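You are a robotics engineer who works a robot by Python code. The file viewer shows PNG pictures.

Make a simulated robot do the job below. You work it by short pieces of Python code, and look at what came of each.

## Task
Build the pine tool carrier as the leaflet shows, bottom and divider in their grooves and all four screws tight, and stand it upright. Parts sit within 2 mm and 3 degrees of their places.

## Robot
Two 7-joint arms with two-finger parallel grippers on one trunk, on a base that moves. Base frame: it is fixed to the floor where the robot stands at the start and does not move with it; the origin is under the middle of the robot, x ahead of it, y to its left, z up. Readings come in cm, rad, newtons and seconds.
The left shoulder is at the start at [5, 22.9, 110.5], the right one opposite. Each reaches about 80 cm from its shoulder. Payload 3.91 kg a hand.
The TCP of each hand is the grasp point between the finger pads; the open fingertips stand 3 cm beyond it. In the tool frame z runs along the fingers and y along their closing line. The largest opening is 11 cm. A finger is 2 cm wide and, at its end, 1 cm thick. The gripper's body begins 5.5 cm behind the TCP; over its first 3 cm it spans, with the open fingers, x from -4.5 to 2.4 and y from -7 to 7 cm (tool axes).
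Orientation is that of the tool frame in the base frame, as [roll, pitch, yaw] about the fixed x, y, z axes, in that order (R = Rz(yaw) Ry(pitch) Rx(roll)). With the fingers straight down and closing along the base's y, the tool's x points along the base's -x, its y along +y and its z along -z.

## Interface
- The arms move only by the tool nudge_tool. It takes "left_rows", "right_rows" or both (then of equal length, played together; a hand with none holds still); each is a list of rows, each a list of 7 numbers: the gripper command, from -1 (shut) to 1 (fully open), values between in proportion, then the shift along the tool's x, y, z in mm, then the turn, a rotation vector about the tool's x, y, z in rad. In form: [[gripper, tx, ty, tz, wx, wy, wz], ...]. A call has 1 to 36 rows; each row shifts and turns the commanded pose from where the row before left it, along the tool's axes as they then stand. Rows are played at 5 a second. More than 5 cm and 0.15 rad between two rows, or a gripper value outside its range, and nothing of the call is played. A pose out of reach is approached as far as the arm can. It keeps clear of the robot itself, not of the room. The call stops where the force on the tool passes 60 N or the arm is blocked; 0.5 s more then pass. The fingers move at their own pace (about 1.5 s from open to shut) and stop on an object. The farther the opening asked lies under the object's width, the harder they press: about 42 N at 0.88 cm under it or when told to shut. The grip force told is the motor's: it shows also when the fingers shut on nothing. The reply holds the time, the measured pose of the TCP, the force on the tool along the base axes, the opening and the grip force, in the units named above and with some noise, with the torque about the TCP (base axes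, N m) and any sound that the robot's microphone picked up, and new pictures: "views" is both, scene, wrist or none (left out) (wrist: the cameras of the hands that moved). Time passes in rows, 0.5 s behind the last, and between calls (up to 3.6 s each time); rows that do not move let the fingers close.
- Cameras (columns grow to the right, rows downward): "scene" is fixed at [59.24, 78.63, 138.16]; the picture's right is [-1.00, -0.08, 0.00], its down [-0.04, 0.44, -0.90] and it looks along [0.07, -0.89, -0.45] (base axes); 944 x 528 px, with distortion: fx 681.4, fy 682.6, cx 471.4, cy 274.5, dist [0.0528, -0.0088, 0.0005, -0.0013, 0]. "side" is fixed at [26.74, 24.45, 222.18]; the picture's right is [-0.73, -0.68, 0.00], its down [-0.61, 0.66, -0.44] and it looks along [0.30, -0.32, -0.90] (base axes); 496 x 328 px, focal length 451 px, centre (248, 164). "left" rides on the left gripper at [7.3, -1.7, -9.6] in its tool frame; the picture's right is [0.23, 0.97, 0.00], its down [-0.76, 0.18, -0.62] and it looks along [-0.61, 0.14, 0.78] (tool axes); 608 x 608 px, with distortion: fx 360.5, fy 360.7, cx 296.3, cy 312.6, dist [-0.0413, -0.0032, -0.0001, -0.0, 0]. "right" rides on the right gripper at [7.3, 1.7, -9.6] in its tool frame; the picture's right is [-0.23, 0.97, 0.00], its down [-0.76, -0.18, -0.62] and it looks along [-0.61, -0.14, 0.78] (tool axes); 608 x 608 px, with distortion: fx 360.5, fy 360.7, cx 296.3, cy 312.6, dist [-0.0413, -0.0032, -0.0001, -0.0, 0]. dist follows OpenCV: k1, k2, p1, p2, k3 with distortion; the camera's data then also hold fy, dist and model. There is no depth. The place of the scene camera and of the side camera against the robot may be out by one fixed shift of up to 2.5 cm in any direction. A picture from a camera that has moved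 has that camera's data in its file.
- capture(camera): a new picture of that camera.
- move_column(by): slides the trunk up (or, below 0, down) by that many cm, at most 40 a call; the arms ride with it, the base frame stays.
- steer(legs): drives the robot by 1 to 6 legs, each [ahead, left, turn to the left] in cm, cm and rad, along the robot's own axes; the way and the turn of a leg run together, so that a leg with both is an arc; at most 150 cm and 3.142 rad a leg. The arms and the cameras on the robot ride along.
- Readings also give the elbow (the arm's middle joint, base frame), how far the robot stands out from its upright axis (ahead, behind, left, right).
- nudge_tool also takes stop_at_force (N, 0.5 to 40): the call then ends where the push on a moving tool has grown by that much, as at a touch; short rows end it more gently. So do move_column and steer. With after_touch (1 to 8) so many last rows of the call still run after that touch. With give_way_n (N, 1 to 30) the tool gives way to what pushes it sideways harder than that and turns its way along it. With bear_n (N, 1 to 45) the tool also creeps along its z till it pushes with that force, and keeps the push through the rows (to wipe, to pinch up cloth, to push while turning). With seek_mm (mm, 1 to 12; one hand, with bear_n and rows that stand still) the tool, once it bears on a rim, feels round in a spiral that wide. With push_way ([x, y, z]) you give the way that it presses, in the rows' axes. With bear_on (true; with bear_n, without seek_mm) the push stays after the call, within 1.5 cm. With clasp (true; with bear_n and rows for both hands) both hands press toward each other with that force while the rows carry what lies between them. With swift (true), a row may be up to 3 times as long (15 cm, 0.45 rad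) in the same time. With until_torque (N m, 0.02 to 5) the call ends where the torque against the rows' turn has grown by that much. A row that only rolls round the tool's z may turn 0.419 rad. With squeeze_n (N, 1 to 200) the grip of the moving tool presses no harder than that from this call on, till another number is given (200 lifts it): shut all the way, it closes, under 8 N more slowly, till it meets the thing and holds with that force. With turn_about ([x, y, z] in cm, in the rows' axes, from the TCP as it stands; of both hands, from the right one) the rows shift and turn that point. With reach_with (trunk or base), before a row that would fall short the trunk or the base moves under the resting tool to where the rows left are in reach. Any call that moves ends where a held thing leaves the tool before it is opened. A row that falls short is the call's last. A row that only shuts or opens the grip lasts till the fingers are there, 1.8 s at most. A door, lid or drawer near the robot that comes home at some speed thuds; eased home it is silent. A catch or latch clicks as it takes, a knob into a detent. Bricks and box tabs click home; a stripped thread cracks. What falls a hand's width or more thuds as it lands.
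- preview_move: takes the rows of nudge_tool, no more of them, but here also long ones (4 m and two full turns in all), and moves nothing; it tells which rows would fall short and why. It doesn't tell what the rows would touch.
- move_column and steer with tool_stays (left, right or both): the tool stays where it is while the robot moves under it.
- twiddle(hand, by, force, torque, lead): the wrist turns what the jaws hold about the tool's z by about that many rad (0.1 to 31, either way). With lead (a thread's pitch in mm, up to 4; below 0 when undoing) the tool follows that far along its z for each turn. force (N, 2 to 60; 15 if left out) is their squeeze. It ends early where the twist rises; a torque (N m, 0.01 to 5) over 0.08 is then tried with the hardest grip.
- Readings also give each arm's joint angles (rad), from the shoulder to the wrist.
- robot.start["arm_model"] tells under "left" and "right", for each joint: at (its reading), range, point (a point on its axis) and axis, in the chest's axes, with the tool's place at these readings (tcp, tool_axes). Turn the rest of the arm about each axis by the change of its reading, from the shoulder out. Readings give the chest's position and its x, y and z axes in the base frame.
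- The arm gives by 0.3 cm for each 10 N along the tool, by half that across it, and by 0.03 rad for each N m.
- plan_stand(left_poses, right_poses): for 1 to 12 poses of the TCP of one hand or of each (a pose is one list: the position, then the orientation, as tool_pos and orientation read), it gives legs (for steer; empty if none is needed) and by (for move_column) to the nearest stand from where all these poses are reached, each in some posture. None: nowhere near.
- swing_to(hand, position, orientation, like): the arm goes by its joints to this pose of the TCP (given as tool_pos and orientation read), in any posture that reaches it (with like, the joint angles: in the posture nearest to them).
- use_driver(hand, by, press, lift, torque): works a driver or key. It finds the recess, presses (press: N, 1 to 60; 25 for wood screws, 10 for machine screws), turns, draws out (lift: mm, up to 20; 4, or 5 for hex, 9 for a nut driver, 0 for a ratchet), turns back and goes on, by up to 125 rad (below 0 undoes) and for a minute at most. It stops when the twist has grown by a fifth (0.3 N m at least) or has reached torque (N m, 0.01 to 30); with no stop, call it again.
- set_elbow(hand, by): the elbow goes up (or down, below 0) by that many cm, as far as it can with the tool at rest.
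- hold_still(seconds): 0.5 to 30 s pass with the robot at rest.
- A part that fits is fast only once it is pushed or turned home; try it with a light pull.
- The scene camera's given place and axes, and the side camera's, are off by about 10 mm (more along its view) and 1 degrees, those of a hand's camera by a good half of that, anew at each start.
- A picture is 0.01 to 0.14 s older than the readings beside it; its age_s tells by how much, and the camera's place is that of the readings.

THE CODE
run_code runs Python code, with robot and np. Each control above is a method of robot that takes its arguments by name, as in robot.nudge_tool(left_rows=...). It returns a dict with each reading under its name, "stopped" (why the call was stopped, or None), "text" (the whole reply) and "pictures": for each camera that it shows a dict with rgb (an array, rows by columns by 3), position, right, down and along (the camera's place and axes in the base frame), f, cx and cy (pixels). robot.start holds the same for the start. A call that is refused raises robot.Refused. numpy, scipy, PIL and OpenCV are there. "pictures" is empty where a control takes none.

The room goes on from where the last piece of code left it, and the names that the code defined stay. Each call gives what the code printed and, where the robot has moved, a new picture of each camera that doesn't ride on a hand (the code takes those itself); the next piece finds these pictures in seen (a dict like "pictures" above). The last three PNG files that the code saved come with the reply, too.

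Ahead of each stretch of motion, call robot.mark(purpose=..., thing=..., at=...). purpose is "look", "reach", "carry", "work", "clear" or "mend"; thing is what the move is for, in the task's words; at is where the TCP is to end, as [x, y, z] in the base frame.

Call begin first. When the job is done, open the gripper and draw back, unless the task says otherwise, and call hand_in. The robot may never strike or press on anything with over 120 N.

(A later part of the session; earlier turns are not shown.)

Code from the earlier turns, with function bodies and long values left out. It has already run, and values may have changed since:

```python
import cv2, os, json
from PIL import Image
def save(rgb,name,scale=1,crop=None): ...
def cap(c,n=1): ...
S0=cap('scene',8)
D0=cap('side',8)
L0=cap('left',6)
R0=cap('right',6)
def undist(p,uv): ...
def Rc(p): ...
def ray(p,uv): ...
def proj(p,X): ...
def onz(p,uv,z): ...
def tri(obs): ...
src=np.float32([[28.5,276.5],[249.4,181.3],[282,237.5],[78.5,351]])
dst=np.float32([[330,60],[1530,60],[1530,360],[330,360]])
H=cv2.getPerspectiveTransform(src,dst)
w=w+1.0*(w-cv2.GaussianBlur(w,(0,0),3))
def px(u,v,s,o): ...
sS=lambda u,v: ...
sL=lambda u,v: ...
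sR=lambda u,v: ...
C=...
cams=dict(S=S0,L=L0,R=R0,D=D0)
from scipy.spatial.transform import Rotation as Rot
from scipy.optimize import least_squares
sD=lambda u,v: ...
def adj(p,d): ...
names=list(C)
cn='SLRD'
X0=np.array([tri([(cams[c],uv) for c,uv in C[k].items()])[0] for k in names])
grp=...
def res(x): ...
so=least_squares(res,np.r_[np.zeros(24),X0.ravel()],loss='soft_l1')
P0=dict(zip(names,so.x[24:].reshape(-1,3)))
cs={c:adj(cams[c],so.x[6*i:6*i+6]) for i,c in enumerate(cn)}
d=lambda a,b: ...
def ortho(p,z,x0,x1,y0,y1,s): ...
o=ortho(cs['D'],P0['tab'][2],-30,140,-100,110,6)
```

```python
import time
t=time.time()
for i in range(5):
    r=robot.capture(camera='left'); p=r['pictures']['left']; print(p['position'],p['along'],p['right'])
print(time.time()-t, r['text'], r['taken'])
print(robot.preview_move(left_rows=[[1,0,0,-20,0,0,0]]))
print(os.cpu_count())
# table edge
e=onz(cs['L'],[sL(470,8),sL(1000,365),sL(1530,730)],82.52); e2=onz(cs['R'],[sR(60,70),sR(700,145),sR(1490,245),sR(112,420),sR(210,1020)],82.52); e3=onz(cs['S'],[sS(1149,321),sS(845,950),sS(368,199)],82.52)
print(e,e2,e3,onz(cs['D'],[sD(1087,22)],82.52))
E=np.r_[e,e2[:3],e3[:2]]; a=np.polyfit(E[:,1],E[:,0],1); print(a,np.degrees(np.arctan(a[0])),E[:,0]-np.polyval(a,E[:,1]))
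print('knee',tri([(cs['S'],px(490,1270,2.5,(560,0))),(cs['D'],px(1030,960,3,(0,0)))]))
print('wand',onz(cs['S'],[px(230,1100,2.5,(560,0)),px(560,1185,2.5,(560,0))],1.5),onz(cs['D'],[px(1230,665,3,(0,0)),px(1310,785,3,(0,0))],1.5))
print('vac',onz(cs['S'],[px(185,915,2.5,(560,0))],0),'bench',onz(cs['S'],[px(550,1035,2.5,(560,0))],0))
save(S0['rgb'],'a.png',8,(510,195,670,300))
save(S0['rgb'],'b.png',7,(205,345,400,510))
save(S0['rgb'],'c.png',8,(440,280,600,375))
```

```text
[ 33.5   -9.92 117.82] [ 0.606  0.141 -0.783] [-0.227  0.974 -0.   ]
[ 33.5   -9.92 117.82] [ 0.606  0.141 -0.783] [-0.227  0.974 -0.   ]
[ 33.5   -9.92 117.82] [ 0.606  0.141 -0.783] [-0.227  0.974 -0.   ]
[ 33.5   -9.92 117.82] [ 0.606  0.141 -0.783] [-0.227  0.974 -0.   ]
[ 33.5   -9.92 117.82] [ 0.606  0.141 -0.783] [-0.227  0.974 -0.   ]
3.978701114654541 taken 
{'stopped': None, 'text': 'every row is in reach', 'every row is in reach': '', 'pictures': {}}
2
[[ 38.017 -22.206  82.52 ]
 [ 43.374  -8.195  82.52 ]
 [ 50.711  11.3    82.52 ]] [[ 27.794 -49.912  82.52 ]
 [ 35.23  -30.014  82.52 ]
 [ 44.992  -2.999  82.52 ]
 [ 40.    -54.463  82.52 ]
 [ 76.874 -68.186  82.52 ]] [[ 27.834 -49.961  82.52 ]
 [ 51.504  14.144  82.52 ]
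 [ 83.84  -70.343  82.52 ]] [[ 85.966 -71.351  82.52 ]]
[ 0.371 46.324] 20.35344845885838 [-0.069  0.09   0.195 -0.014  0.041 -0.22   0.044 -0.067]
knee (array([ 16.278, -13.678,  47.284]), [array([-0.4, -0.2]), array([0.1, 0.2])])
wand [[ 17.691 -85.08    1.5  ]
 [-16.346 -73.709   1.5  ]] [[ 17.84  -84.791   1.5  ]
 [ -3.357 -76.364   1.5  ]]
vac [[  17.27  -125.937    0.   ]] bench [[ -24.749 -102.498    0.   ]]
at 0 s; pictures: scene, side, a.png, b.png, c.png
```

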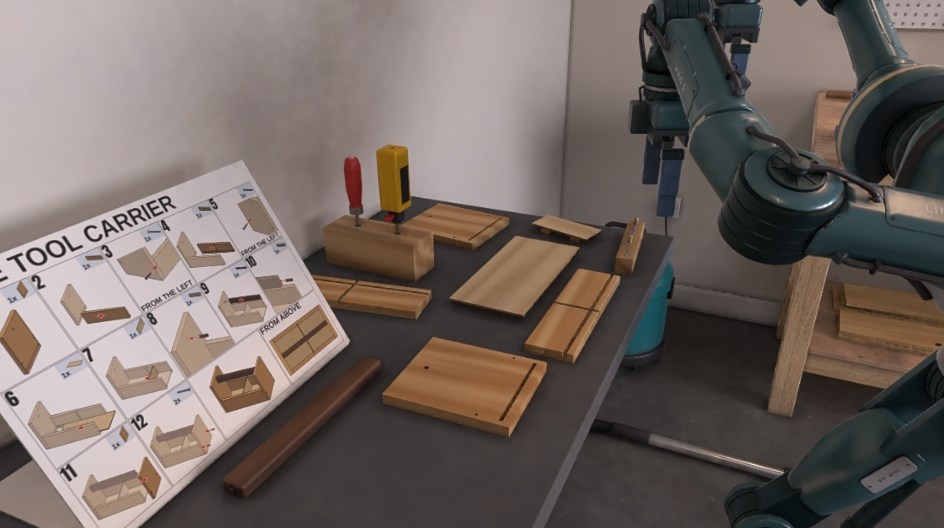

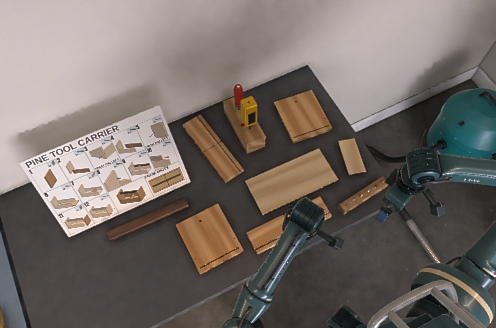

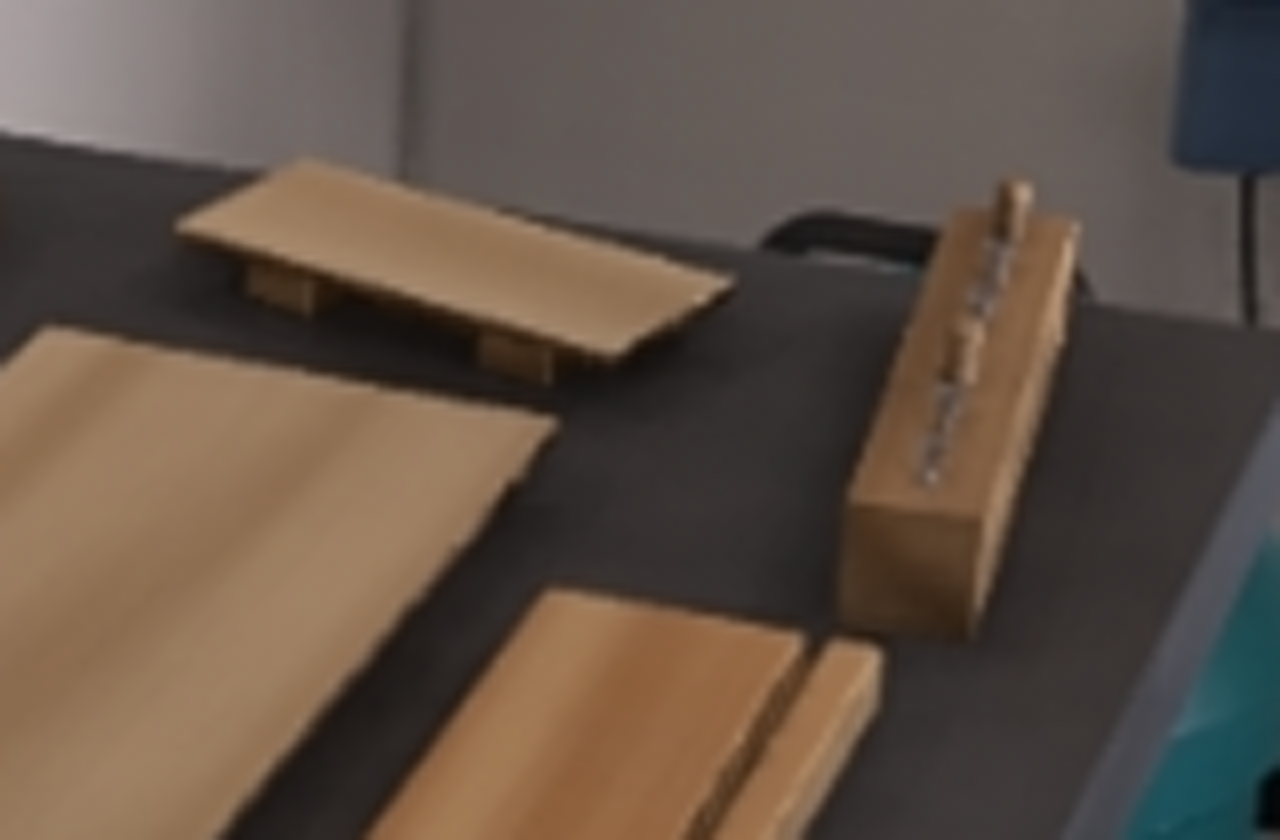

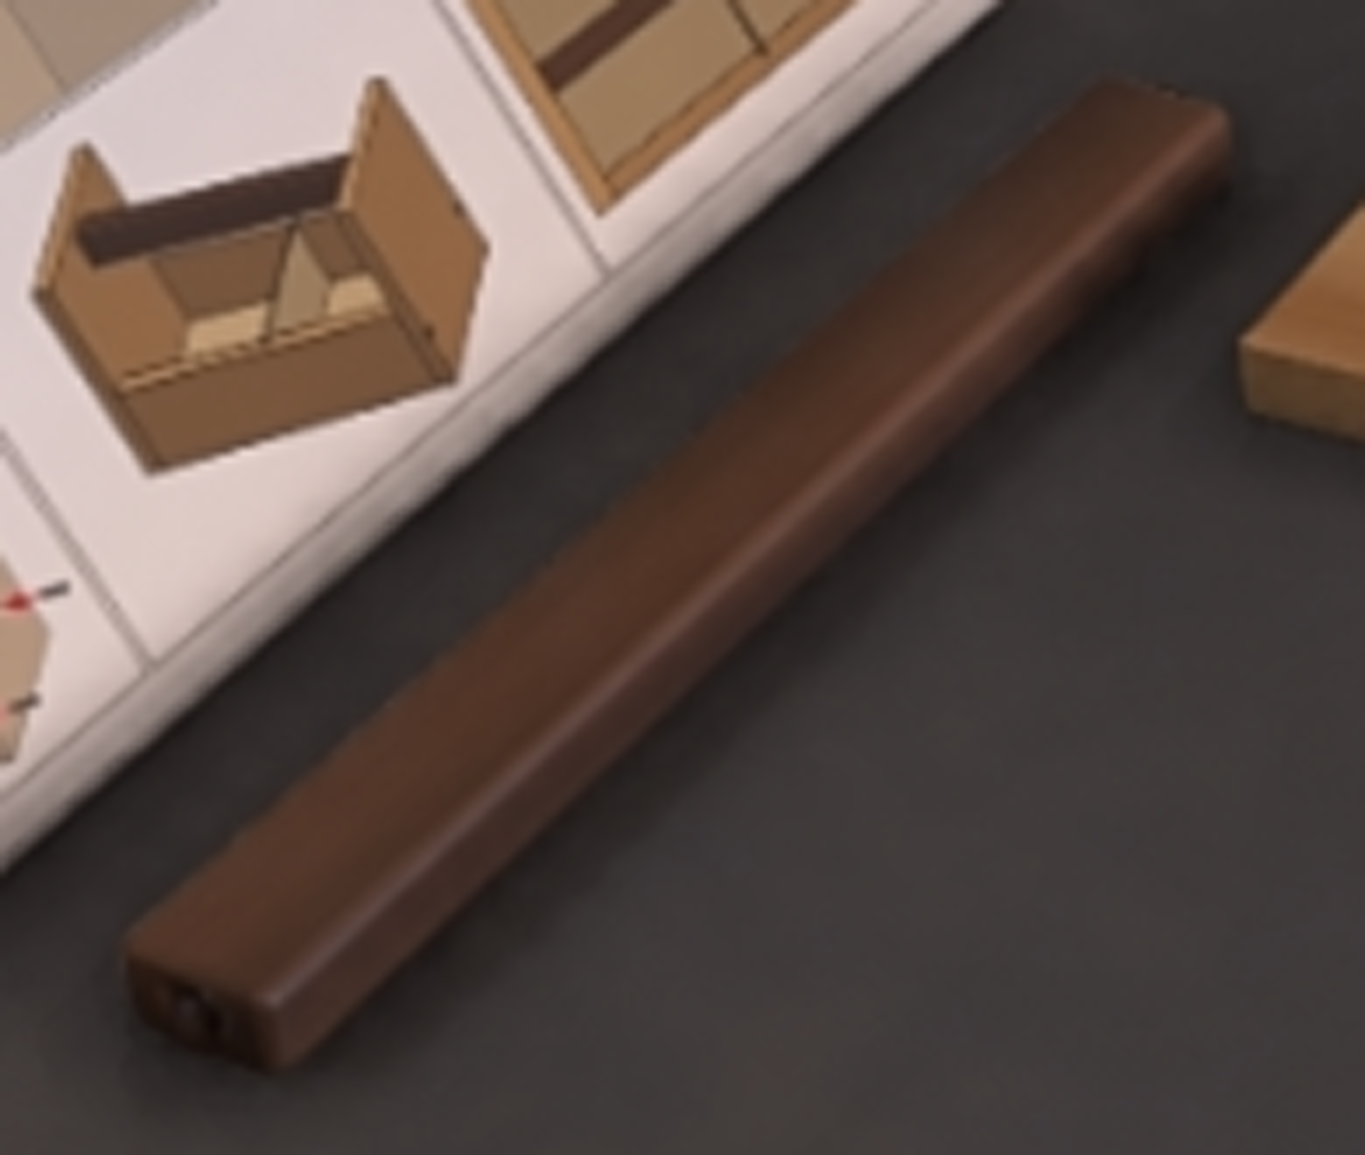

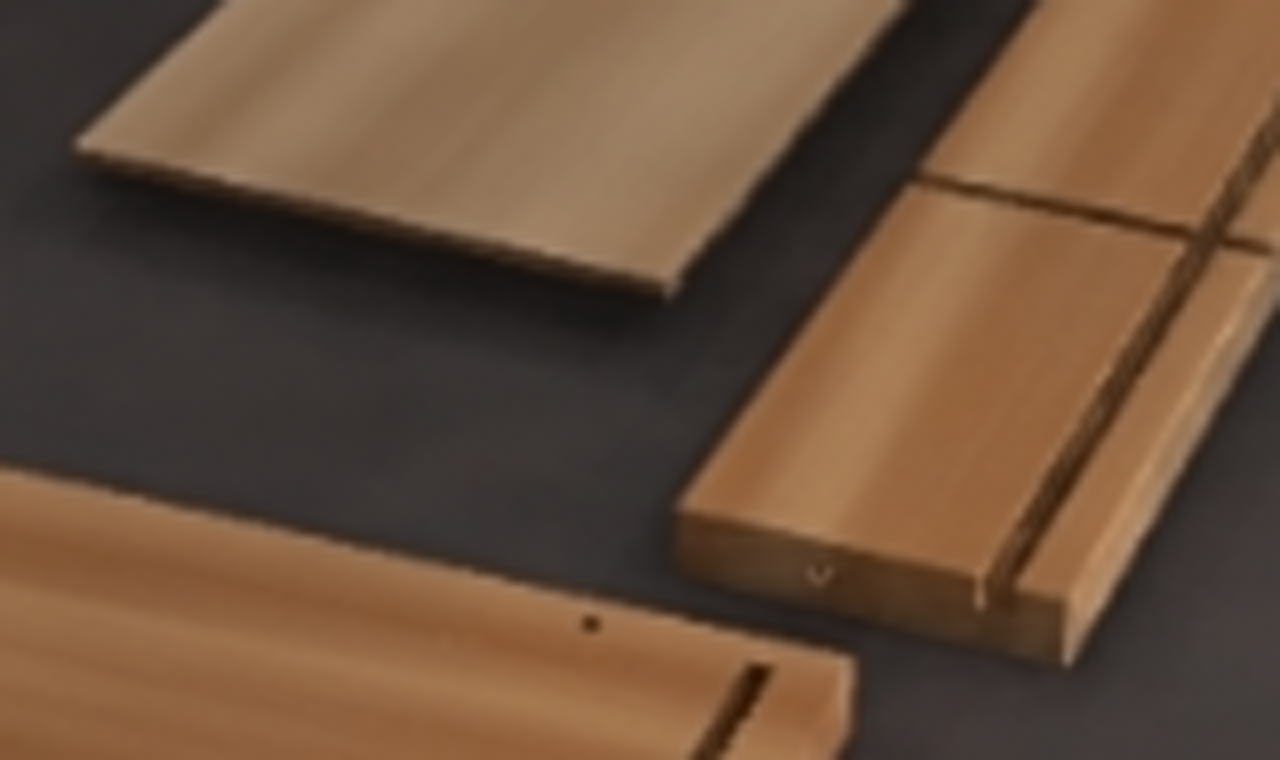

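```python
lib=r'''
import numpy as np, cv2
from scipy.spatial.transform import Rotation as Rot, Slerp
from scipy.optimize import least_squares
from scipy.ndimage import map_coordinates, gaussian_filter1d
from PIL import Image
rad=np.radians; deg=np.degrees
def unit(v): v=np.array(v,float); return v/np.linalg.norm(v)
def HT(R=None,p=(0,0,0)):
    T=np.eye(4)
    if R is not None: T[:3,:3]=R
    T[:3,3]=p; return T
def RV(w): return Rot.from_rotvec(np.array(w,float)).as_matrix()
def Rx(a): return RV([rad(a),0,0])
def Ry(a): return RV([0,rad(a),0])
def Rz(a): return RV([0,0,rad(a)])
def Tr(x,y=0,z=0): return HT(None,(x,y,z)) if np.isscalar(x) else HT(None,x)
def D6(d): return HT(RV(d[3:6]),d[:3])
def L6(T): return np.r_[T[:3,3],Rot.from_matrix(T[:3,:3]).as_rotvec()]
inv=np.linalg.inv
def app(T,X): return np.array(X,float)@T[:3,:3].T+T[:3,3]
TB=HT(Rz(-20.3),(27.83,-49.93,82.52)); BT=inv(TB)   # table frame -> base
def rd_pose(r,h): return BT@HT(Rot.from_euler('xyz',r[h+'_orientation']).as_matrix(),r[h+'_tool_pos'])
def campose(p):
    M=np.array([p['right'],p['down'],p['along']],float); u,s,vt=np.linalg.svd(M)
    return BT@HT((u@vt).T,p['position'])
def kproj(K,c):
    x=c[:,0]/c[:,2]; y=c[:,1]/c[:,2]; r2=x*x+y*y
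    k1,k2,p1,p2,k3=K['dist']; g=1+k1*r2+k2*r2**2
    return np.c_[K['f']*(x*g+2*p1*x*y+p2*(r2+2*x*x))+K['cx'],K['fy']*(y*g+p1*(r2+2*y*y)+2*p2*x*y)+K['cy']]
def kun(K,uv):
    uv=np.array(uv,float).reshape(-1,1,2)
    M=np.array([[K['f'],0,K['cx']],[0,K['fy'],K['cy']],[0,0,1]])
    n=cv2.undistortPointsIter(uv,M,np.array(K['dist'],float),None,None,(3,50,1e-9)).reshape(-1,2)
    return np.c_[n,np.ones(len(n))]
CAL={c:np.zeros(6) for c in('left','right','scene','side')}
class View:
    def __init__(s,c,p,tool=None,width=None):
        s.c=c; s.img=p['f32'] if 'f32' in p else p['rgb'].astype(np.float32); s.T0=campose(p); s.tool=tool; s.width=width; s.d=np.zeros(6); s.mask=None
        s.K=dict(f=p['f'],fy=p.get('fy',p['f']),cx=p['cx'],cy=p['cy'],dist=np.array(p.get('dist',np.zeros(5))))
    @property
    def T(s): return s.pose(CAL[s.c],s.d)
    def pose(s,cal,d):
        if s.tool is None: return s.T0@D6(cal)
        return s.tool@D6(d)@HE[s.c]@D6(cal)
    def proj(s,X,T=None): return kproj(s.K,app(inv(s.T if T is None else T),np.reshape(X,(-1,3))))
    def ray(s,uv): d=kun(s.K,uv)@s.T[:3,:3].T; return d/np.linalg.norm(d,axis=1,keepdims=True)
    def onplane(s,uv,p,n):
        d=s.ray(uv); o=s.T[:3,3]; t=((np.array(p)-o)@n)/(d@n); return o+d*t[:,None]
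    def onh(s,uv,h): return s.onplane(uv,(0,0,h),np.array([0,0,1.]))
    @property
    def rgb(s): return np.clip(s.img+.5,0,255).astype(np.uint8)
def triv(obs):
    A=np.zeros((3,3)); b=np.zeros(3)
    for v,uv in obs:
        d=v.ray(uv)[0]; M=np.eye(3)-np.outer(d,d); A+=M; b+=M@v.T[:3,3]
    X=np.linalg.solve(A,b); return X,[np.round(v.proj(X)[0]-uv,1) for v,uv in obs]
# ---- models: carrier axes. box -> edges with the normals of both faces
def box_edges(lo,hi):
    E=[]; I=np.eye(3)
    for a in range(3):
        b,c=(a+1)%3,(a+2)%3
        for sb in(0,1):
            for sc in(0,1):
                p=np.zeros(3); p[b]=(lo,hi)[sb][b]; p[c]=(lo,hi)[sc][c]; q=p.copy(); p[a]=lo[a]; q[a]=hi[a]
                E.append((p,q,I[b]*(2*sb-1),I[c]*(2*sc-1),'box'))
    return E
DIM=dict(W=15.,H=17.5,t=1.5,L=27.,Hs=7.5,g0=1.3,g1=1.75,gw=6.6,sh=4.6,sy=6.75,dh=15.3,bl=28.1,bw=13.1,bt=.4,dl=13.1,dH=5.8,dg=.23,dx=0.,hw=2.8,ht=1.8)
def model(kind,D):
    A=np.array
    if kind=='end':   # x: inner face at 0 (outer at -t), y across, z up
        lo,hi=A([-D['t'],-D['W']/2,0]),A([0,D['W']/2,D['H']]); n=A([1.,0,0])
        E=box_edges(lo,hi)+[(A([0,-D['gw'],z]),A([0,D['gw'],z]),n,n,k) for z,k in((D['g0'],'g+'),(D['g1'],'g-'))]
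        P=[(A([0,s*D['sy'],D['sh']]),n,.22) for s in(-1,1)]+[(A([0,0,D['dh']]),n,.4)]+[(A([-D['t'],s*D['sy'],D['sh']]),-n,.3) for s in(-1,1)]
    elif kind=='side': # x along, y normal (inner face at +t/2), z up
        lo,hi=A([-D['L']/2,-D['t']/2,0]),A([D['L']/2,D['t']/2,D['Hs']]); n=A([0,1.,0]); y=D['t']/2
        E=box_edges(lo,hi)+[(A([-D['L']/2,y,z]),A([D['L']/2,y,z]),n,n,k) for z,k in((D['g0'],'g+'),(D['g1'],'g-'))]
        E+=[(A([D['dx']+s*D['dg'],y,2.2]),A([D['dx']+s*D['dg'],y,D['Hs']]),n,n,'d%+d'%-s) for s in(-1,1)]
        P=[(A([s*D['L']/2,0,D['sh']]),A([s*1.,0,0]),.15) for s in(-1,1)]
    else:
        sz=dict(bottom=(D['bl'],D['bw'],D['bt']),div=(D['bt'],D['dl'],D['dH']),handle=(D['L'],D['ht'],D['hw']))[kind] if isinstance(kind,str) else kind
        hi=A(sz)/2; lo=-hi; E=box_edges(lo,hi); P=[]
    return dict(lo=lo,hi=hi,E=E,P=P)
def occluded(o,X,boxes,eps=.12):
    hid=np.zeros(len(X),bool)
    for T,lo,hi in boxes:
        Ti=inv(T); a=app(Ti,o); b=app(Ti,X); d=b-a; d[np.abs(d)<1e-9]=1e-9
        t1=(lo+eps-a)/d; t2=(hi-eps-a)/d
        tn=np.minimum(t1,t2).max(1); tf=np.maximum(t1,t2).min(1)
        hid|=(tn<tf)&(tn<1)&(tf>0)
    return hid
def grip_boxes(T,w,grow=0.):
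    A=np.array; B=[(T,A([-4.5,-7,-11.]),A([2.4,7,-5.5]))]
    for s in(-1,1):
        y=sorted([s*w/2,s*(w/2+1.)]); B.append((T,A([-1,y[0],-6.]),A([1,y[1],3.])))
        y=sorted([s*w/2,s*(w/2+1.6)]); B.append((T,A([-1,y[0],-6.]),A([1,y[1],.5])))
    return [(T,lo-grow,hi+grow) for T,lo,hi in B]
def woodmask(v):
    im=cv2.GaussianBlur(v.img,(0,0),1.); r,g,b=im[...,0],im[...,1],im[...,2]
    bad=((b>r*1.12+3)|(g>r*1.12+3)).astype(np.uint8)
    return cv2.dilate(bad,np.ones((7,7),np.uint8))>0
def measure(v,objs,names,D,rng=4,step=6,extra=(),thr=5.,inner=True,holes=True):
    """edge points (object, edge index, pixel) and hole centres of the named objects in view v"""
    if v.mask is None: v.mask=woodmask(v)
    o=v.T[:3,3]; Ms={k:model(kd,D) for k,(kd,T) in objs.items()}
    boxes=[(objs[k][1],m['lo'],m['hi']) for k,m in Ms.items()]+list(extra)
    if v.tool is not None: boxes+=grip_boxes(v.tool,v.width,.35)
    Hh,Ww=v.img.shape[:2]; out=[]; pts=[]
    for k in names:
        T=objs[k][1]; m=Ms[k]; ol=app(inv(T),o)
        for i,(p,q,n1,n2,tag) in enumerate(m['E']):
            mid=(p+q)/2; vd=unit(ol-mid); c1,c2=vd@n1,vd@n2
            if c1<=0 and c2<=0: continue
            sil=(c1<=0 or c2<=0)
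            if tag!='box' and c1<.3: continue
            if not sil and not inner and tag=='box': continue
            s=np.linspace(0,1,200); X=app(T,p+np.outer(s,q-p)); cz=app(inv(v.T),X)
            ok=(cz[:,2]>1)&(np.hypot(cz[:,0],cz[:,1])<1.4*cz[:,2])
            if ok.sum()<3: continue
            s=s[ok]; X=X[ok]; uv=v.proj(X); al=np.r_[0,np.cumsum(np.linalg.norm(np.diff(uv,axis=0),axis=1))]
            if al[-1]<14: continue
            ss=np.interp(np.arange(5,al[-1]-4,step),al,s); X=app(T,p+np.outer(ss,q-p)); uv=v.proj(X)
            tg=v.proj(X+.01*unit(T[:3,:3]@(q-p)))-uv; tg/=np.linalg.norm(tg,axis=1,keepdims=True); nn=np.c_[-tg[:,1],tg[:,0]]
            ok=(uv[:,0]>6)&(uv[:,0]<Ww-7)&(uv[:,1]>6)&(uv[:,1]<Hh-7)&~occluded(o,X,boxes)
            if not ok.any(): continue
            X,uv,tg,nn=X[ok],uv[ok],tg[ok],nn[ok]
            ok=~v.mask[uv[:,1].astype(int),uv[:,0].astype(int)]; X,uv,tg,nn=X[ok],uv[ok],tg[ok],nn[ok]
            if not len(uv): continue
            # room to the next parallel edge
            lim=np.full(len(uv),99.); pol=0
            if tag=='box':
                for n,c,m2 in((n1,c1,n2),(n2,c2,n1)):
                    if c>0:
                        w=np.abs((m['hi']-m['lo'])@m2); lim=np.minimum(lim,np.abs(((v.proj(X-T[:3,:3]@m2*w)-uv)*nn).sum(1)))
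                if not sil and lim.mean()<4.5: continue
                if sil and 0.6<lim.mean()<2.5: continue
            else:
                dv=np.array([0,0,1.]) if tag[0]=='g' else np.array([1.,0,0]); dv=dv*(1 if tag[1]=='+' else -1)
                e=((v.proj(X+T[:3,:3]@dv*.45)-uv)*nn).sum(1); lim=np.abs(e); pol=-np.sign(e.mean())
                if lim.mean()<2.5: continue
            r=np.arange(-rng-1,rng+1.01,.25); G=uv[:,None,None,:]+nn[:,None,None,:]*r[None,:,None,None]+tg[:,None,None,:]*np.arange(-2,2.1,1.)[None,None,:,None]
            pr=np.stack([map_coordinates(v.img[...,c],[G[...,1],G[...,0]],order=1,mode='nearest').mean(2) for c in range(3)],-1)
            g=gaussian_filter1d(pr,2.,axis=1,order=1)*4
            gm=np.linalg.norm(g,axis=2) if pol==0 else np.maximum(g.sum(2)*pol/1.73,0)
            for j in range(len(uv)):
                R=min(rng,max(1.,lim[j]*.5)) if pol==0 else rng
                w=np.where(np.abs(r)<=R)[0]; a=w[np.argmax(gm[j,w])]
                if a in(w[0],w[-1]) or gm[j,a]<thr: continue
                lo_=a
                while lo_>0 and gm[j,lo_-1]>.6*gm[j,a] and a-lo_<7: lo_-=1
                hi_=a
                while hi_<len(r)-1 and gm[j,hi_+1]>.6*gm[j,a] and hi_-a<7: hi_+=1
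                ww=gm[j,lo_:hi_+1]-.6*gm[j,a]; x=(ww*r[lo_:hi_+1]).sum()/ww.sum()
                out.append((k,i,uv[j]+nn[j]*x,1. if sil else .5))
        for i,(p,n,rr) in enumerate(m['P'] if holes else []):
            X=app(T,p); c=unit(ol-p)@n
            if c<.35 or occluded(o,X[None],boxes)[0] or app(inv(v.T),X)[2]<2: continue
            uv=v.proj(X)[0]; rp=rr*v.K['f']/np.linalg.norm(X-o)
            if not(12<uv[0]<Ww-12 and 12<uv[1]<Hh-12) or rp<1 or v.mask[int(uv[1]),int(uv[0])]: continue
            b=blob(v,uv,rp,min(rng,3))
            if b is not None: pts.append((k,i,b))
    return out,pts
def blob(v,uv,rp,rng=2,sign=1):
    g=v.img.mean(2)*sign; c=np.array(uv,float)
    for R in(rp+rng+1,rp+2,rp+1.5):
        x0,y0=int(c[0]-R-2),int(c[1]-R-2); n=int(2*R+6); w=g[max(y0,0):y0+n,max(x0,0):x0+n]
        yy,xx=np.mgrid[:w.shape[0],:w.shape[1]]; xx=xx+max(x0,0); yy=yy+max(y0,0); m=np.hypot(xx-c[0],yy-c[1])<=R
        bg=np.percentile(w[m],75); mn=w[m].min()
        if bg-mn<15: return None
        a=np.clip((bg-w)/(bg-mn)-.25,0,.4)*m; c=np.array([(a*xx).sum(),(a*yy).sum()])/a.sum()
    return c
def pack(v,meas):
    out,pts=meas; G={}
    for k,i,uv,w in out: G.setdefault(k,[]).append((i,*uv,w))
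    G={k:(np.array(a)[:,0].astype(int),kun(v.K,np.array(a)[:,1:3]),np.array(a)[:,3],np.array(a)[:,1:3]) for k,a in G.items()}
    return G,pts
def resid(v,Tc,pk,objs,Ms):
    G,pts=pk; r=[]; Ci=inv(Tc)
    for k,(ix,ry,w,_) in G.items():
        T=Ci@objs[k][1]; m=Ms[objs[k][0]]; n=np.cross(app(T,m['A']),app(T,m['B'])); n/=np.hypot(n[:,0],n[:,1])[:,None]+1e-12
        r.append((n[ix]*ry).sum(1)*v.K['f']*w)
    for k,i,uv in pts:
        r.append(2*(kproj(v.K,app(Ci@objs[k][1],Ms[objs[k][0]]['P'][i][0])[None])[0]-uv))
    return np.concatenate(r) if r else np.zeros(0)
_mc={}
def models(objs,D):
    Ms={}
    for k,(kd,T) in objs.items():
        if kd in Ms: continue
        key=(kd,tuple(D.values()))
        if key not in _mc:
            if len(_mc)>3000: _mc.clear()
            m=model(kd,D); m['A']=np.array([e[0] for e in m['E']]); m['B']=np.array([e[1] for e in m['E']]); _mc[key]=m
        Ms[kd]=_mc[key]
    return Ms
def show(v,name,objs=None,crop=None,s=2,pk=None,pts=(),D=None,gain=1):
    x0,y0,x1,y1=crop or (0,0,v.img.shape[1],v.img.shape[0]); x0=max(int(x0),0);y0=max(int(y0),0);x1=int(x1);y1=int(y1)
    a=cv2.resize(np.clip(v.img[y0:y1,x0:x1]*gain,0,255).astype(np.uint8),None,fx=s,fy=s,interpolation=cv2.INTER_CUBIC)
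    f=lambda uv:(np.array(uv)-[x0,y0]+.5)*s-.5
    if objs:
        D=D or DIM; o=v.T[:3,3]; Ms={k:model(kd,D) for k,(kd,T) in objs.items()}; boxes=[(objs[k][1],m['lo'],m['hi']) for k,m in Ms.items()]
        for k,m in Ms.items():
            T=objs[k][1]
            for p,q,n1,n2,tag in m['E']:
                X=app(T,p+np.outer(np.linspace(0,1,int(np.linalg.norm(q-p)*3*s/2)+3),q-p)); cz=app(inv(v.T),X)
                ok=(cz[:,2]>1)&(np.hypot(cz[:,0],cz[:,1])<1.4*cz[:,2])&~occluded(o,X,boxes,.03)
                if ok.any():
                    for u in f(v.proj(X[ok])): cv2.circle(a,(int(round(u[0])),int(round(u[1]))),1,(0,255,255),-1)
            for p,n,rr in m['P']:
                X=app(T,p)
                if app(inv(v.T),X)[2]>1 and not occluded(o,X[None],boxes,.03)[0]: u=f(v.proj(X))[0]; cv2.drawMarker(a,(int(round(u[0])),int(round(u[1]))),(0,255,255),cv2.MARKER_CROSS,7)
    if pk:
        for k,g in pk[0].items():
            for u in f(g[3]): cv2.circle(a,(int(round(u[0])),int(round(u[1]))),1,(255,0,0),-1)
    for X in pts:
        u=f(v.proj(X))[0]; cv2.drawMarker(a,(int(round(u[0])),int(round(u[1]))),(0,255,0),cv2.MARKER_CROSS,9)
    if name: Image.fromarray(a).save(name)
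    return a
'''
open('lib.py','w').write(lib); exec(lib)
st=robot.start
HE={h:inv(rd_pose(st,h))@campose(st['pictures'][h]) for h in('left','right')}
print(HE)
V0=dict(S=View('scene',S0),D=View('side',D0),L=View('left',L0,rd_pose(st,'left'),11),R=View('right',R0,rd_pose(st,'right'),11))
for c,v in V0.items(): CAL[v.c]=L6(inv(v.T0)@campose(cs[c]))
PT={k:app(BT,X) for k,X in P0.items()}
for k in PT: print(k,PT[k])
def frame(x=None,y=None,z=None,p=(0,0,0)):
    if x is None: z=unit(z); x=unit(np.cross(y,z)); y=np.cross(z,x)
    elif y is None: z=unit(z); y=unit(np.cross(z,x)); x=np.cross(y,z)
    else: x=unit(x); z=unit(np.cross(x,y)); y=np.cross(z,x)
    return HT(np.c_[x,y,z],p)
fl=lambda v:np.array([v[0],v[1],0.]); UP=np.array([0,0,1.])
OB={}
OB['eA']=('end',frame(x=UP,z=fl(PT['eA_c']+PT['eA_d']-PT['eA_a']-PT['eA_b']),p=(PT['eA_a']+PT['eA_b'])/2))
OB['eB']=('end',frame(x=UP,z=fl(PT['eB_d']-PT['eB_a']),p=(PT['eB_a']+PT['eB_b'])/2))
OB['sA']=('side',frame(y=UP,z=np.cross(fl(PT['s1_d']-PT['s1_a']),UP),p=(PT['s1_a']+PT['s1_d'])/2-UP*.75))
far=V0['D'].onh(sD(550,272),1.5)[0]; ax=unit(fl(far-PT['s2_a']))
OB['sB']=('side',frame(y=UP,z=np.cross(UP,ax),p=PT['s2_a']+ax*13.5-UP*.75))
OB['bot']=('bottom',frame(x=fl(PT['b_d']-PT['b_a']),z=UP,p=np.mean([PT['b_'+k] for k in 'abcd'],0)-UP*.2))
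OB['div']=('div',frame(x=UP,z=fl(PT['d_b']-PT['d_a']),p=np.mean([PT['d_'+k] for k in 'abcd'],0)-UP*.2))
hS=lambda u,v:px(u,v,7,(205,345))
hc=V0['S'].onh([hS(122,947),hS(282,1005),hS(1230,108),hS(1110,75)],1.8); print(hc)
OB['han']=('handle',frame(x=fl(hc[0]+hc[1]-hc[2]-hc[3]),y=UP,p=hc.mean(0)-UP*.9))
show(V0['S'],'a.png',OB,(200,180,680,510),3); show(V0['L'],'b.png',OB,(0,60,440,440),3)
```

```text
{'left': array([[ 0.227, -0.761, -0.608,  7.31 ],
       [ 0.974,  0.177,  0.141, -1.761],
       [ 0.   , -0.624,  0.781, -9.634],
       [ 0.   ,  0.   ,  0.   ,  1.   ]]), 'right': array([[-0.226, -0.761, -0.609,  7.123],
       [ 0.974, -0.178, -0.139,  1.833],
       [-0.002, -0.624,  0.781, -9.631],
       [ 0.   ,  0.   ,  0.   ,  1.   ]])}
s1_a [ 4.98  24.311  1.512]
s1_b [12.352 24.28   1.517]
s1_c [12.43  51.463  1.502]
s1_d [ 4.885 51.411  1.507]
eA_a [ 7.9   54.76   1.503]
eA_b [ 7.438 69.829  1.511]
eA_c [25.021 70.487  1.508]
eA_d [25.426 55.367  1.521]
eA_dw [22.649 62.819  1.517]
eA_h1 [12.455 55.674  1.514]
eA_h2 [12.064 69.28   1.516]
b_a [14.712 15.804  1.676]
b_b [27.783 15.544  1.678]
b_c [28.468 43.777  1.683]
b_d [15.282 44.014  1.671]
d_a [13.015  6.003  1.677]
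d_b [14.607 11.696  1.676]
d_c [27.19   8.204  1.682]
d_d [25.617  2.49   1.673]
eB_h1 [37.298  7.389  1.513]
eB_h2 [38.733 20.859  1.508]
tab [-0.027  0.001 -0.   ]
eB_d [50.204  5.235  1.51 ]
eB_a [32.706  6.926  1.514]
eB_b [34.175 22.13   1.51 ]
eB_dw [48.254 12.973  1.51 ]
s2_a [32.468 42.22   1.504]
s2_b [31.421 49.65   1.501]
drv_top [43.262 34.655 22.689]
red_top [52.065 34.06  19.7  ]
drv_hole [43.163 34.693  7.062]
blk_a [37.769 38.667  7.245]
blk_b [37.81  31.23   6.933]
[[32.694 90.965  1.8  ]
 [29.563 90.946  1.8  ]
 [29.12  64.147  1.8  ]
 [31.964 64.109  1.8  ]]
at 0 s; pictures: a.png, b.png
```

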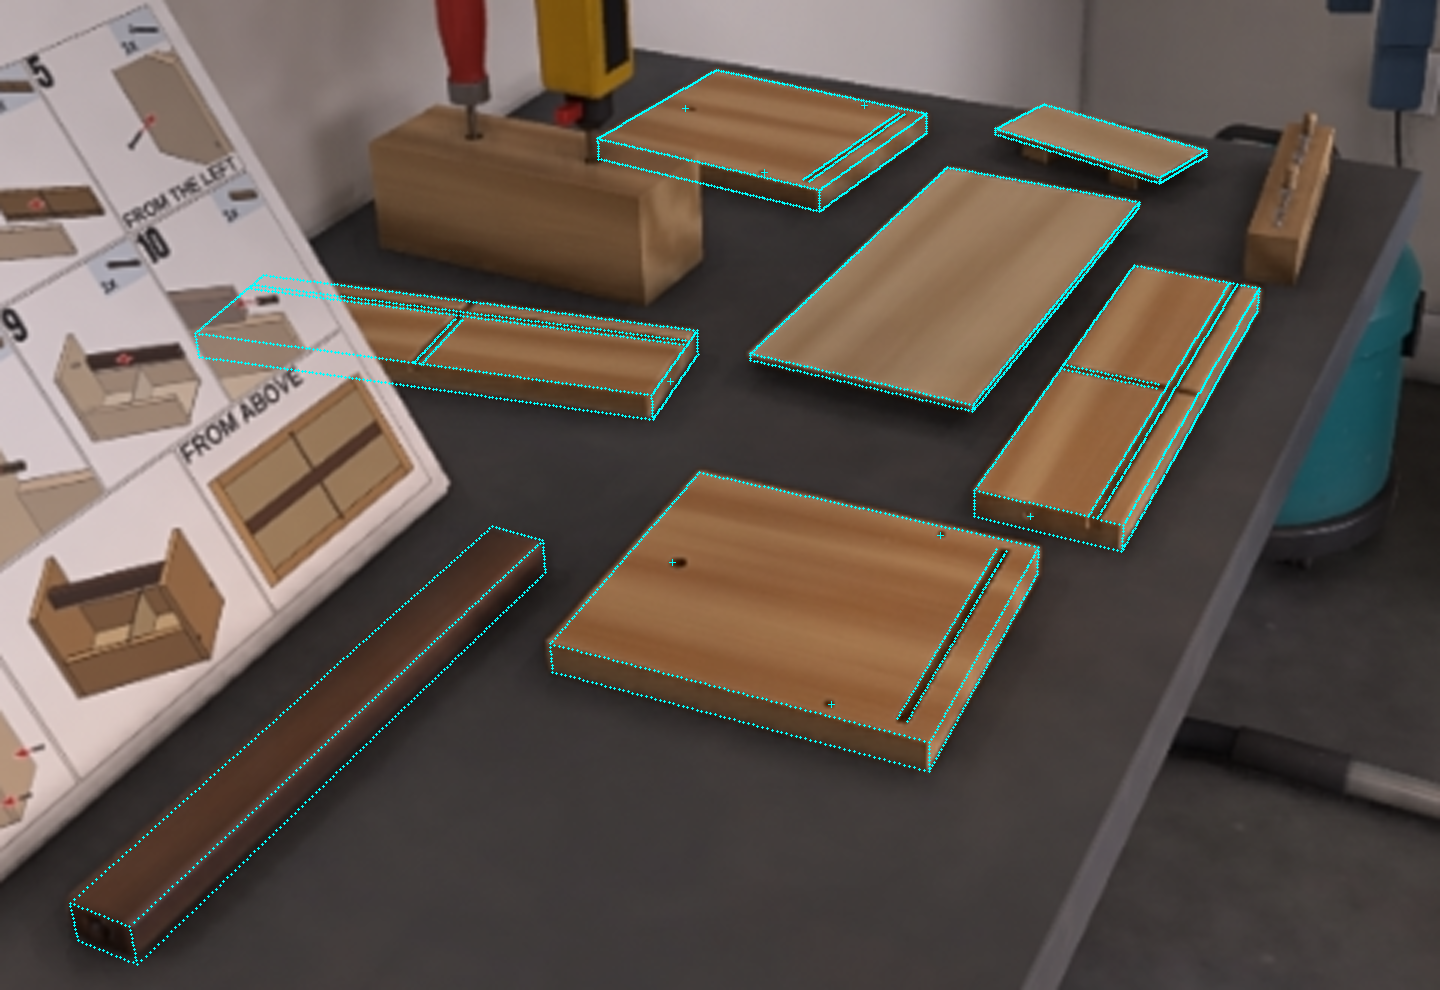

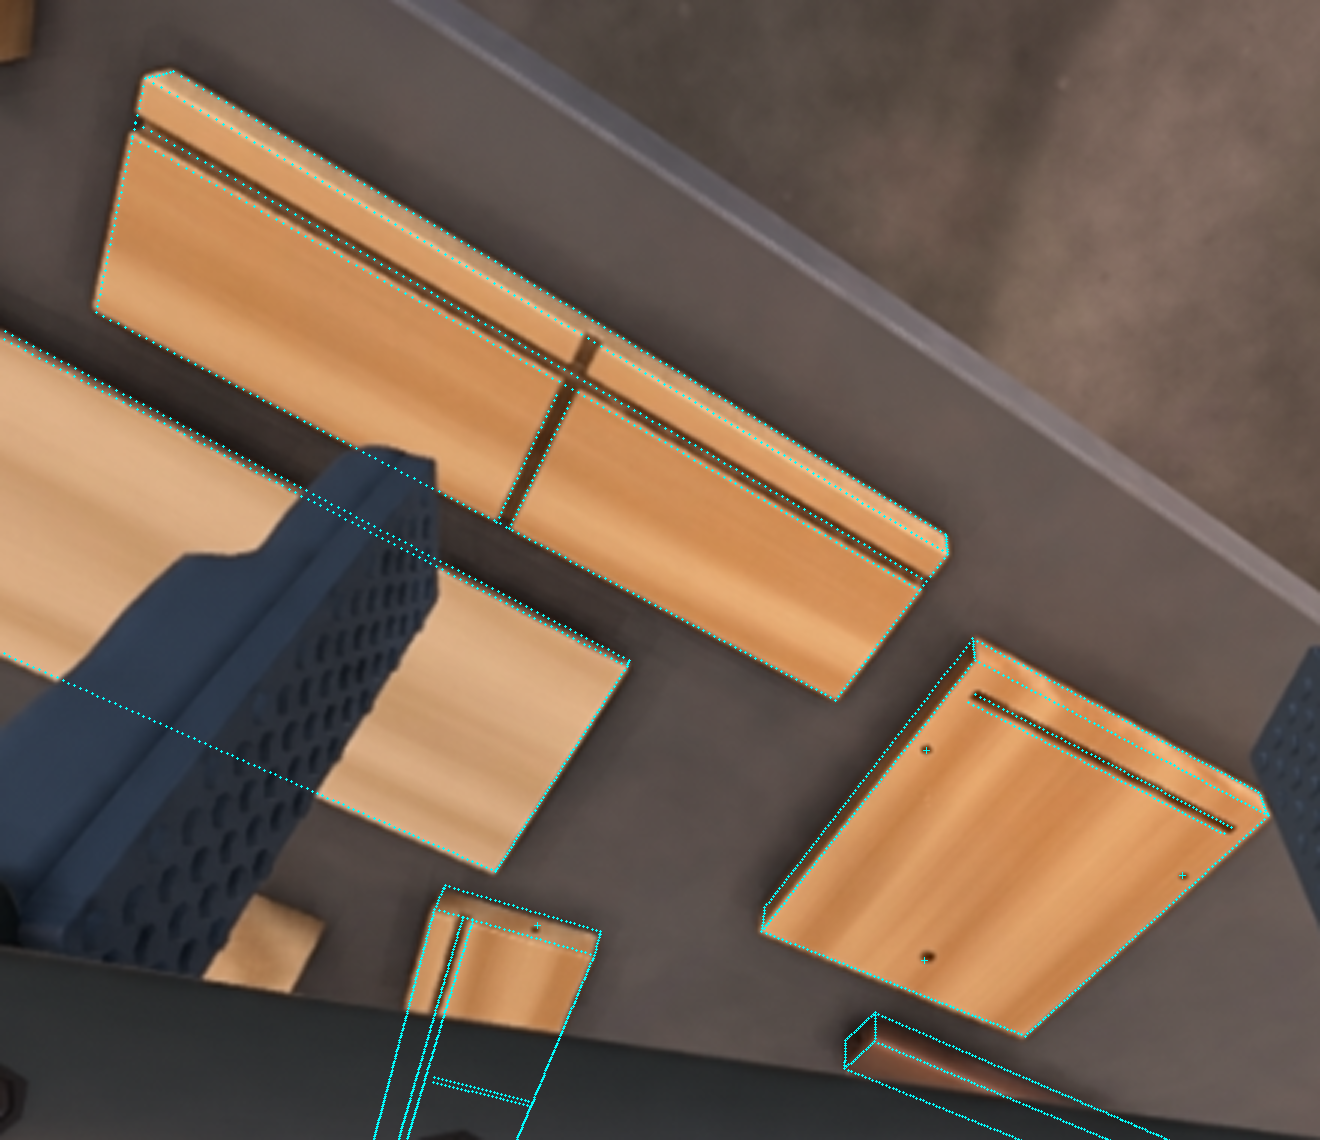

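```python
lib2=r'''
def perturb(T,d,ctr):   # world-axes perturbation about the object's centre
    c=app(T,ctr); return Tr(c+d[:3])@HT(RV(d[3:6]))@Tr(-c)@T
def solve(views,objs,free,cal=(),dims=(),vd=0,iters=4,pri=None,verb=True,csig=None):
    """views have .pk ; free: name->mask string of dofs 'xyzabc'; updates objs, CAL, DIM in place"""
    ix={}; n=0
    for k,m in free.items():
        for ch in m: ix[('o',k,'xyzabc'.index(ch))]=n; n+=1
    for c in cal:
        for j in range(6): ix[('c',c,j)]=n; n+=1
    for d in dims: ix[('d',d)]=n; n+=1
    for i,v in enumerate(views):
        if vd and v.tool is not None:
            for j in range(6): ix[('v',i,j)]=n; n+=1
    acc=np.zeros(n)
    for it in range(iters):
        Hs=np.zeros((n,n)); g=np.zeros(n); Ms=models(objs,DIM); rs=[]
        ctr={k:(Ms[objs[k][0]]['lo']+Ms[objs[k][0]]['hi'])/2 for k in free}
        for i,v in enumerate(views):
            r0=resid(v,v.T,v.pk,objs,Ms); rs.append(r0)
            if not len(r0): continue
            cols=[];J=[]; ks=set(v.pk[0])|{p[0] for p in v.pk[1]}
            for key,j in ix.items():
                e=np.zeros(6); h=1e-4
                if key[0]=='o':
                    if key[1] not in ks: continue
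                    e[key[2]]=h; o2=dict(objs); o2[key[1]]=(objs[key[1]][0],perturb(objs[key[1]][1],e,ctr[key[1]])); r=resid(v,v.T,v.pk,o2,Ms)
                elif key[0]=='c':
                    if key[1]!=v.c: continue
                    e[key[2]]=h; r=resid(v,v.pose(CAL[v.c]+e,v.d),v.pk,objs,Ms)
                elif key[0]=='v':
                    if key[1]!=i: continue
                    e[key[2]]=h; r=resid(v,v.pose(CAL[v.c],v.d+e),v.pk,objs,Ms)
                else:
                    D2=dict(DIM); D2[key[1]]+=h; r=resid(v,v.T,v.pk,objs,models(objs,D2))
                cols.append(j); J.append((r-r0)/h)
            if not cols: continue
            J=np.array(J).T; sc=1.5 if it==0 else .5
            w=1/(1+(r0/sc)**2)/.8**2
            Hs[np.ix_(cols,cols)]+=J.T@(J*w[:,None]); g[cols]+=J.T@(w*r0)
        for key,j in ix.items():
            if key[0]=='o': s=(pri or {}).get(key[1],(2,2,2,.2,.2,.2))[key[2]]; x=acc[j]
            elif key[0]=='c': s=((1.5,.017) if key[1] in('scene','side') else (.35,.008))[key[2]//3]; x=CAL[key[1]][key[2]]
            elif key[0]=='v': s=(VS[0],VS[1])[key[2]//3]*vd; x=views[key[1]].d[key[2]]
            else: s=.2; x=acc[j]
            Hs[j,j]+=1/s**2; g[j]+=x/s**2
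        dx=-np.linalg.solve(Hs,g); acc+=dx; od={k:np.zeros(6) for k in free}
        for key,j in ix.items():
            if key[0]=='o': od[key[1]][key[2]]=dx[j]
            elif key[0]=='c': CAL[key[1]][key[2]]+=dx[j]
            elif key[0]=='v': views[key[1]].d[key[2]]+=dx[j]
            else: DIM[key[1]]+=dx[j]
        for k in free: objs[k]=(objs[k][0],perturb(objs[k][1],od[k],ctr[k]))
    sd=np.sqrt(np.diag(np.linalg.inv(Hs)))
    if verb: print('fit',[(v.c,len(r),round(float(np.median(np.abs(r))),2)) for v,r in zip(views,rs) if len(r)])
    return {k:sd[j] for k,j in ix.items()}
VS=(.04,.0008)
def meas(v,objs,names=None,**kw):
    vis={k:objs[k] for k in (v.keys if hasattr(v,'keys') else objs)}
    v.pk=pack(v,measure(v,vis,[k for k in (names or vis) if k in vis],DIM,extra=getattr(v,'extra',()),**kw))
def yaw(v): return float(deg(np.arctan2(v[1],v[0])))
'''
open('lib2.py','w').write(lib2); exec(lib2)
A=np.array
FIX=[(np.eye(4),A([37.7,31.,0]),A([57.5,38.7,7.1])),(np.eye(4),A([41,32.4,7]),A([45.5,36.9,23]))]
# leaflet board as occluder
lf=V0['S'].onh([[349,343],[140,527]],0.5); print('leaflet',lf, triv([(V0['S'],A([242.5,160])),(V0['D'],sD(347,226))]))
for v in V0.values(): v.extra=FIX; v.mask=woodmask(v)
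m=np.zeros((528,944),np.uint8); cv2.fillPoly(m,[A([[0,250],[243,155],[355,343],[140,530],[0,530]])],1); V0['S'].mask|=m>0
m=np.zeros((328,496),np.uint8); cv2.fillPoly(m,[A([[285,200],[310,193],[330,212],[322,240],[285,300],[240,300]])],1); V0['D'].mask|=m>0
BODY={}
for h,k in(('left','L'),('right','R')):
    m=np.zeros((608,608),np.uint8)
    cv2.fillPoly(m,[A([[0,370],[200,391],[400,420],[608,448],[608,608],[0,608]] if h=='left' else [[0,442],[200,413],[400,384],[608,358],[608,608],[0,608]])],1); BODY[h]=m>0; V0[k].mask|=BODY[h]
DIM['dh']=15.; DIM['g0']=1.2; DIM['g1']=1.65; DIM['hw']=3.
for rng in (3,2,1.5):
    for v in V0.values(): meas(v,OB,rng=rng,thr=3,step=5)
    sd=solve(list(V0.values()),OB,{k:'xyzc' for k in OB},cal=CAL,dims=[d for d in DIM if d not in('gw',)])
print({k:(round(v,3),round(sd.get(('d',k),0),3)) for k,v in DIM.items()}); print(CAL)
for k,(kd,T) in OB.items(): print(k,T[:3,3],yaw(T[:3,2] if kd in('end','div') else T[:3,0]))
show(V0['L'],'b.png',None,(0,60,440,440),3,pk=V0['L'].pk)
```

```text
leaflet [[36.862 60.536  0.5  ]
 [36.752 98.449  0.5  ]] (array([52.183, 60.033, 26.593]), [array([-0.3, -0.1]), array([0.1, 0.1])])
fit [('scene', 473, 0.09), ('side', 135, 0.06), ('left', 458, 0.07), ('right', 196, 0.05)]
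fit [('scene', 493, 0.08), ('side', 140, 0.07), ('left', 439, 0.07), ('right', 194, 0.05)]
fit [('scene', 492, 0.08), ('side', 140, 0.06), ('left', 431, 0.06), ('right', 194, 0.05)]
{'W': (np.float64(15.118), np.float64(0.069)), 'H': (np.float64(17.61), np.float64(0.082)), 't': (np.float64(1.39), np.float64(0.03)), 'L': (np.float64(27.044), np.float64(0.111)), 'Hs': (np.float64(7.505), np.float64(0.034)), 'g0': (np.float64(1.12), np.float64(0.022)), 'g1': (np.float64(1.658), np.float64(0.022)), 'gw': (6.6, 0), 'sh': (np.float64(4.649), np.float64(0.043)), 'sy': (np.float64(6.807), np.float64(0.052)), 'dh': (np.float64(14.969), np.float64(0.08)), 'bl': (np.float64(28.194), np.float64(0.116)), 'bw': (np.float64(13.196), np.float64(0.11)), 'bt': (np.float64(0.353), np.float64(0.169)), 'dl': (np.float64(13.02), np.float64(0.156)), 'dH': (np.float64(5.939), np.float64(0.066)), 'dg': (np.float64(0.257), np.float64(0.032)), 'dx': (np.float64(-0.006), np.float64(0.041)), 'hw': (np.float64(3.224), np.float64(0.047)), 'ht': (np.float64(1.162), np.float64(0.054))}
{'left': array([ 0.243,  0.071, -0.4  , -0.   ,  0.008,  0.002]), 'right': array([-0.132,  0.072,  0.442,  0.004, -0.005,  0.006]), 'scene': array([ 1.264,  0.484,  0.038, -0.003,  0.002,  0.011]), 'side': array([-0.3  ,  0.097,  0.498, -0.003, -0.003,  0.009])}
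eA [ 7.47  62.391  1.686] 1.6669474534014859
eB [33.143 14.686  1.728] -5.9499262681096265
sA [ 4.792 37.94   0.949] 89.99980700768928
sB [45.744 44.308  0.951] -171.42182568583058
bot [21.455 29.84   1.613] 88.714449742894
div [20.019  7.211  1.637] 74.32807864827706
han [30.436 77.859  1.509] 88.51279454750905
at 0 s; pictures: b.png
```

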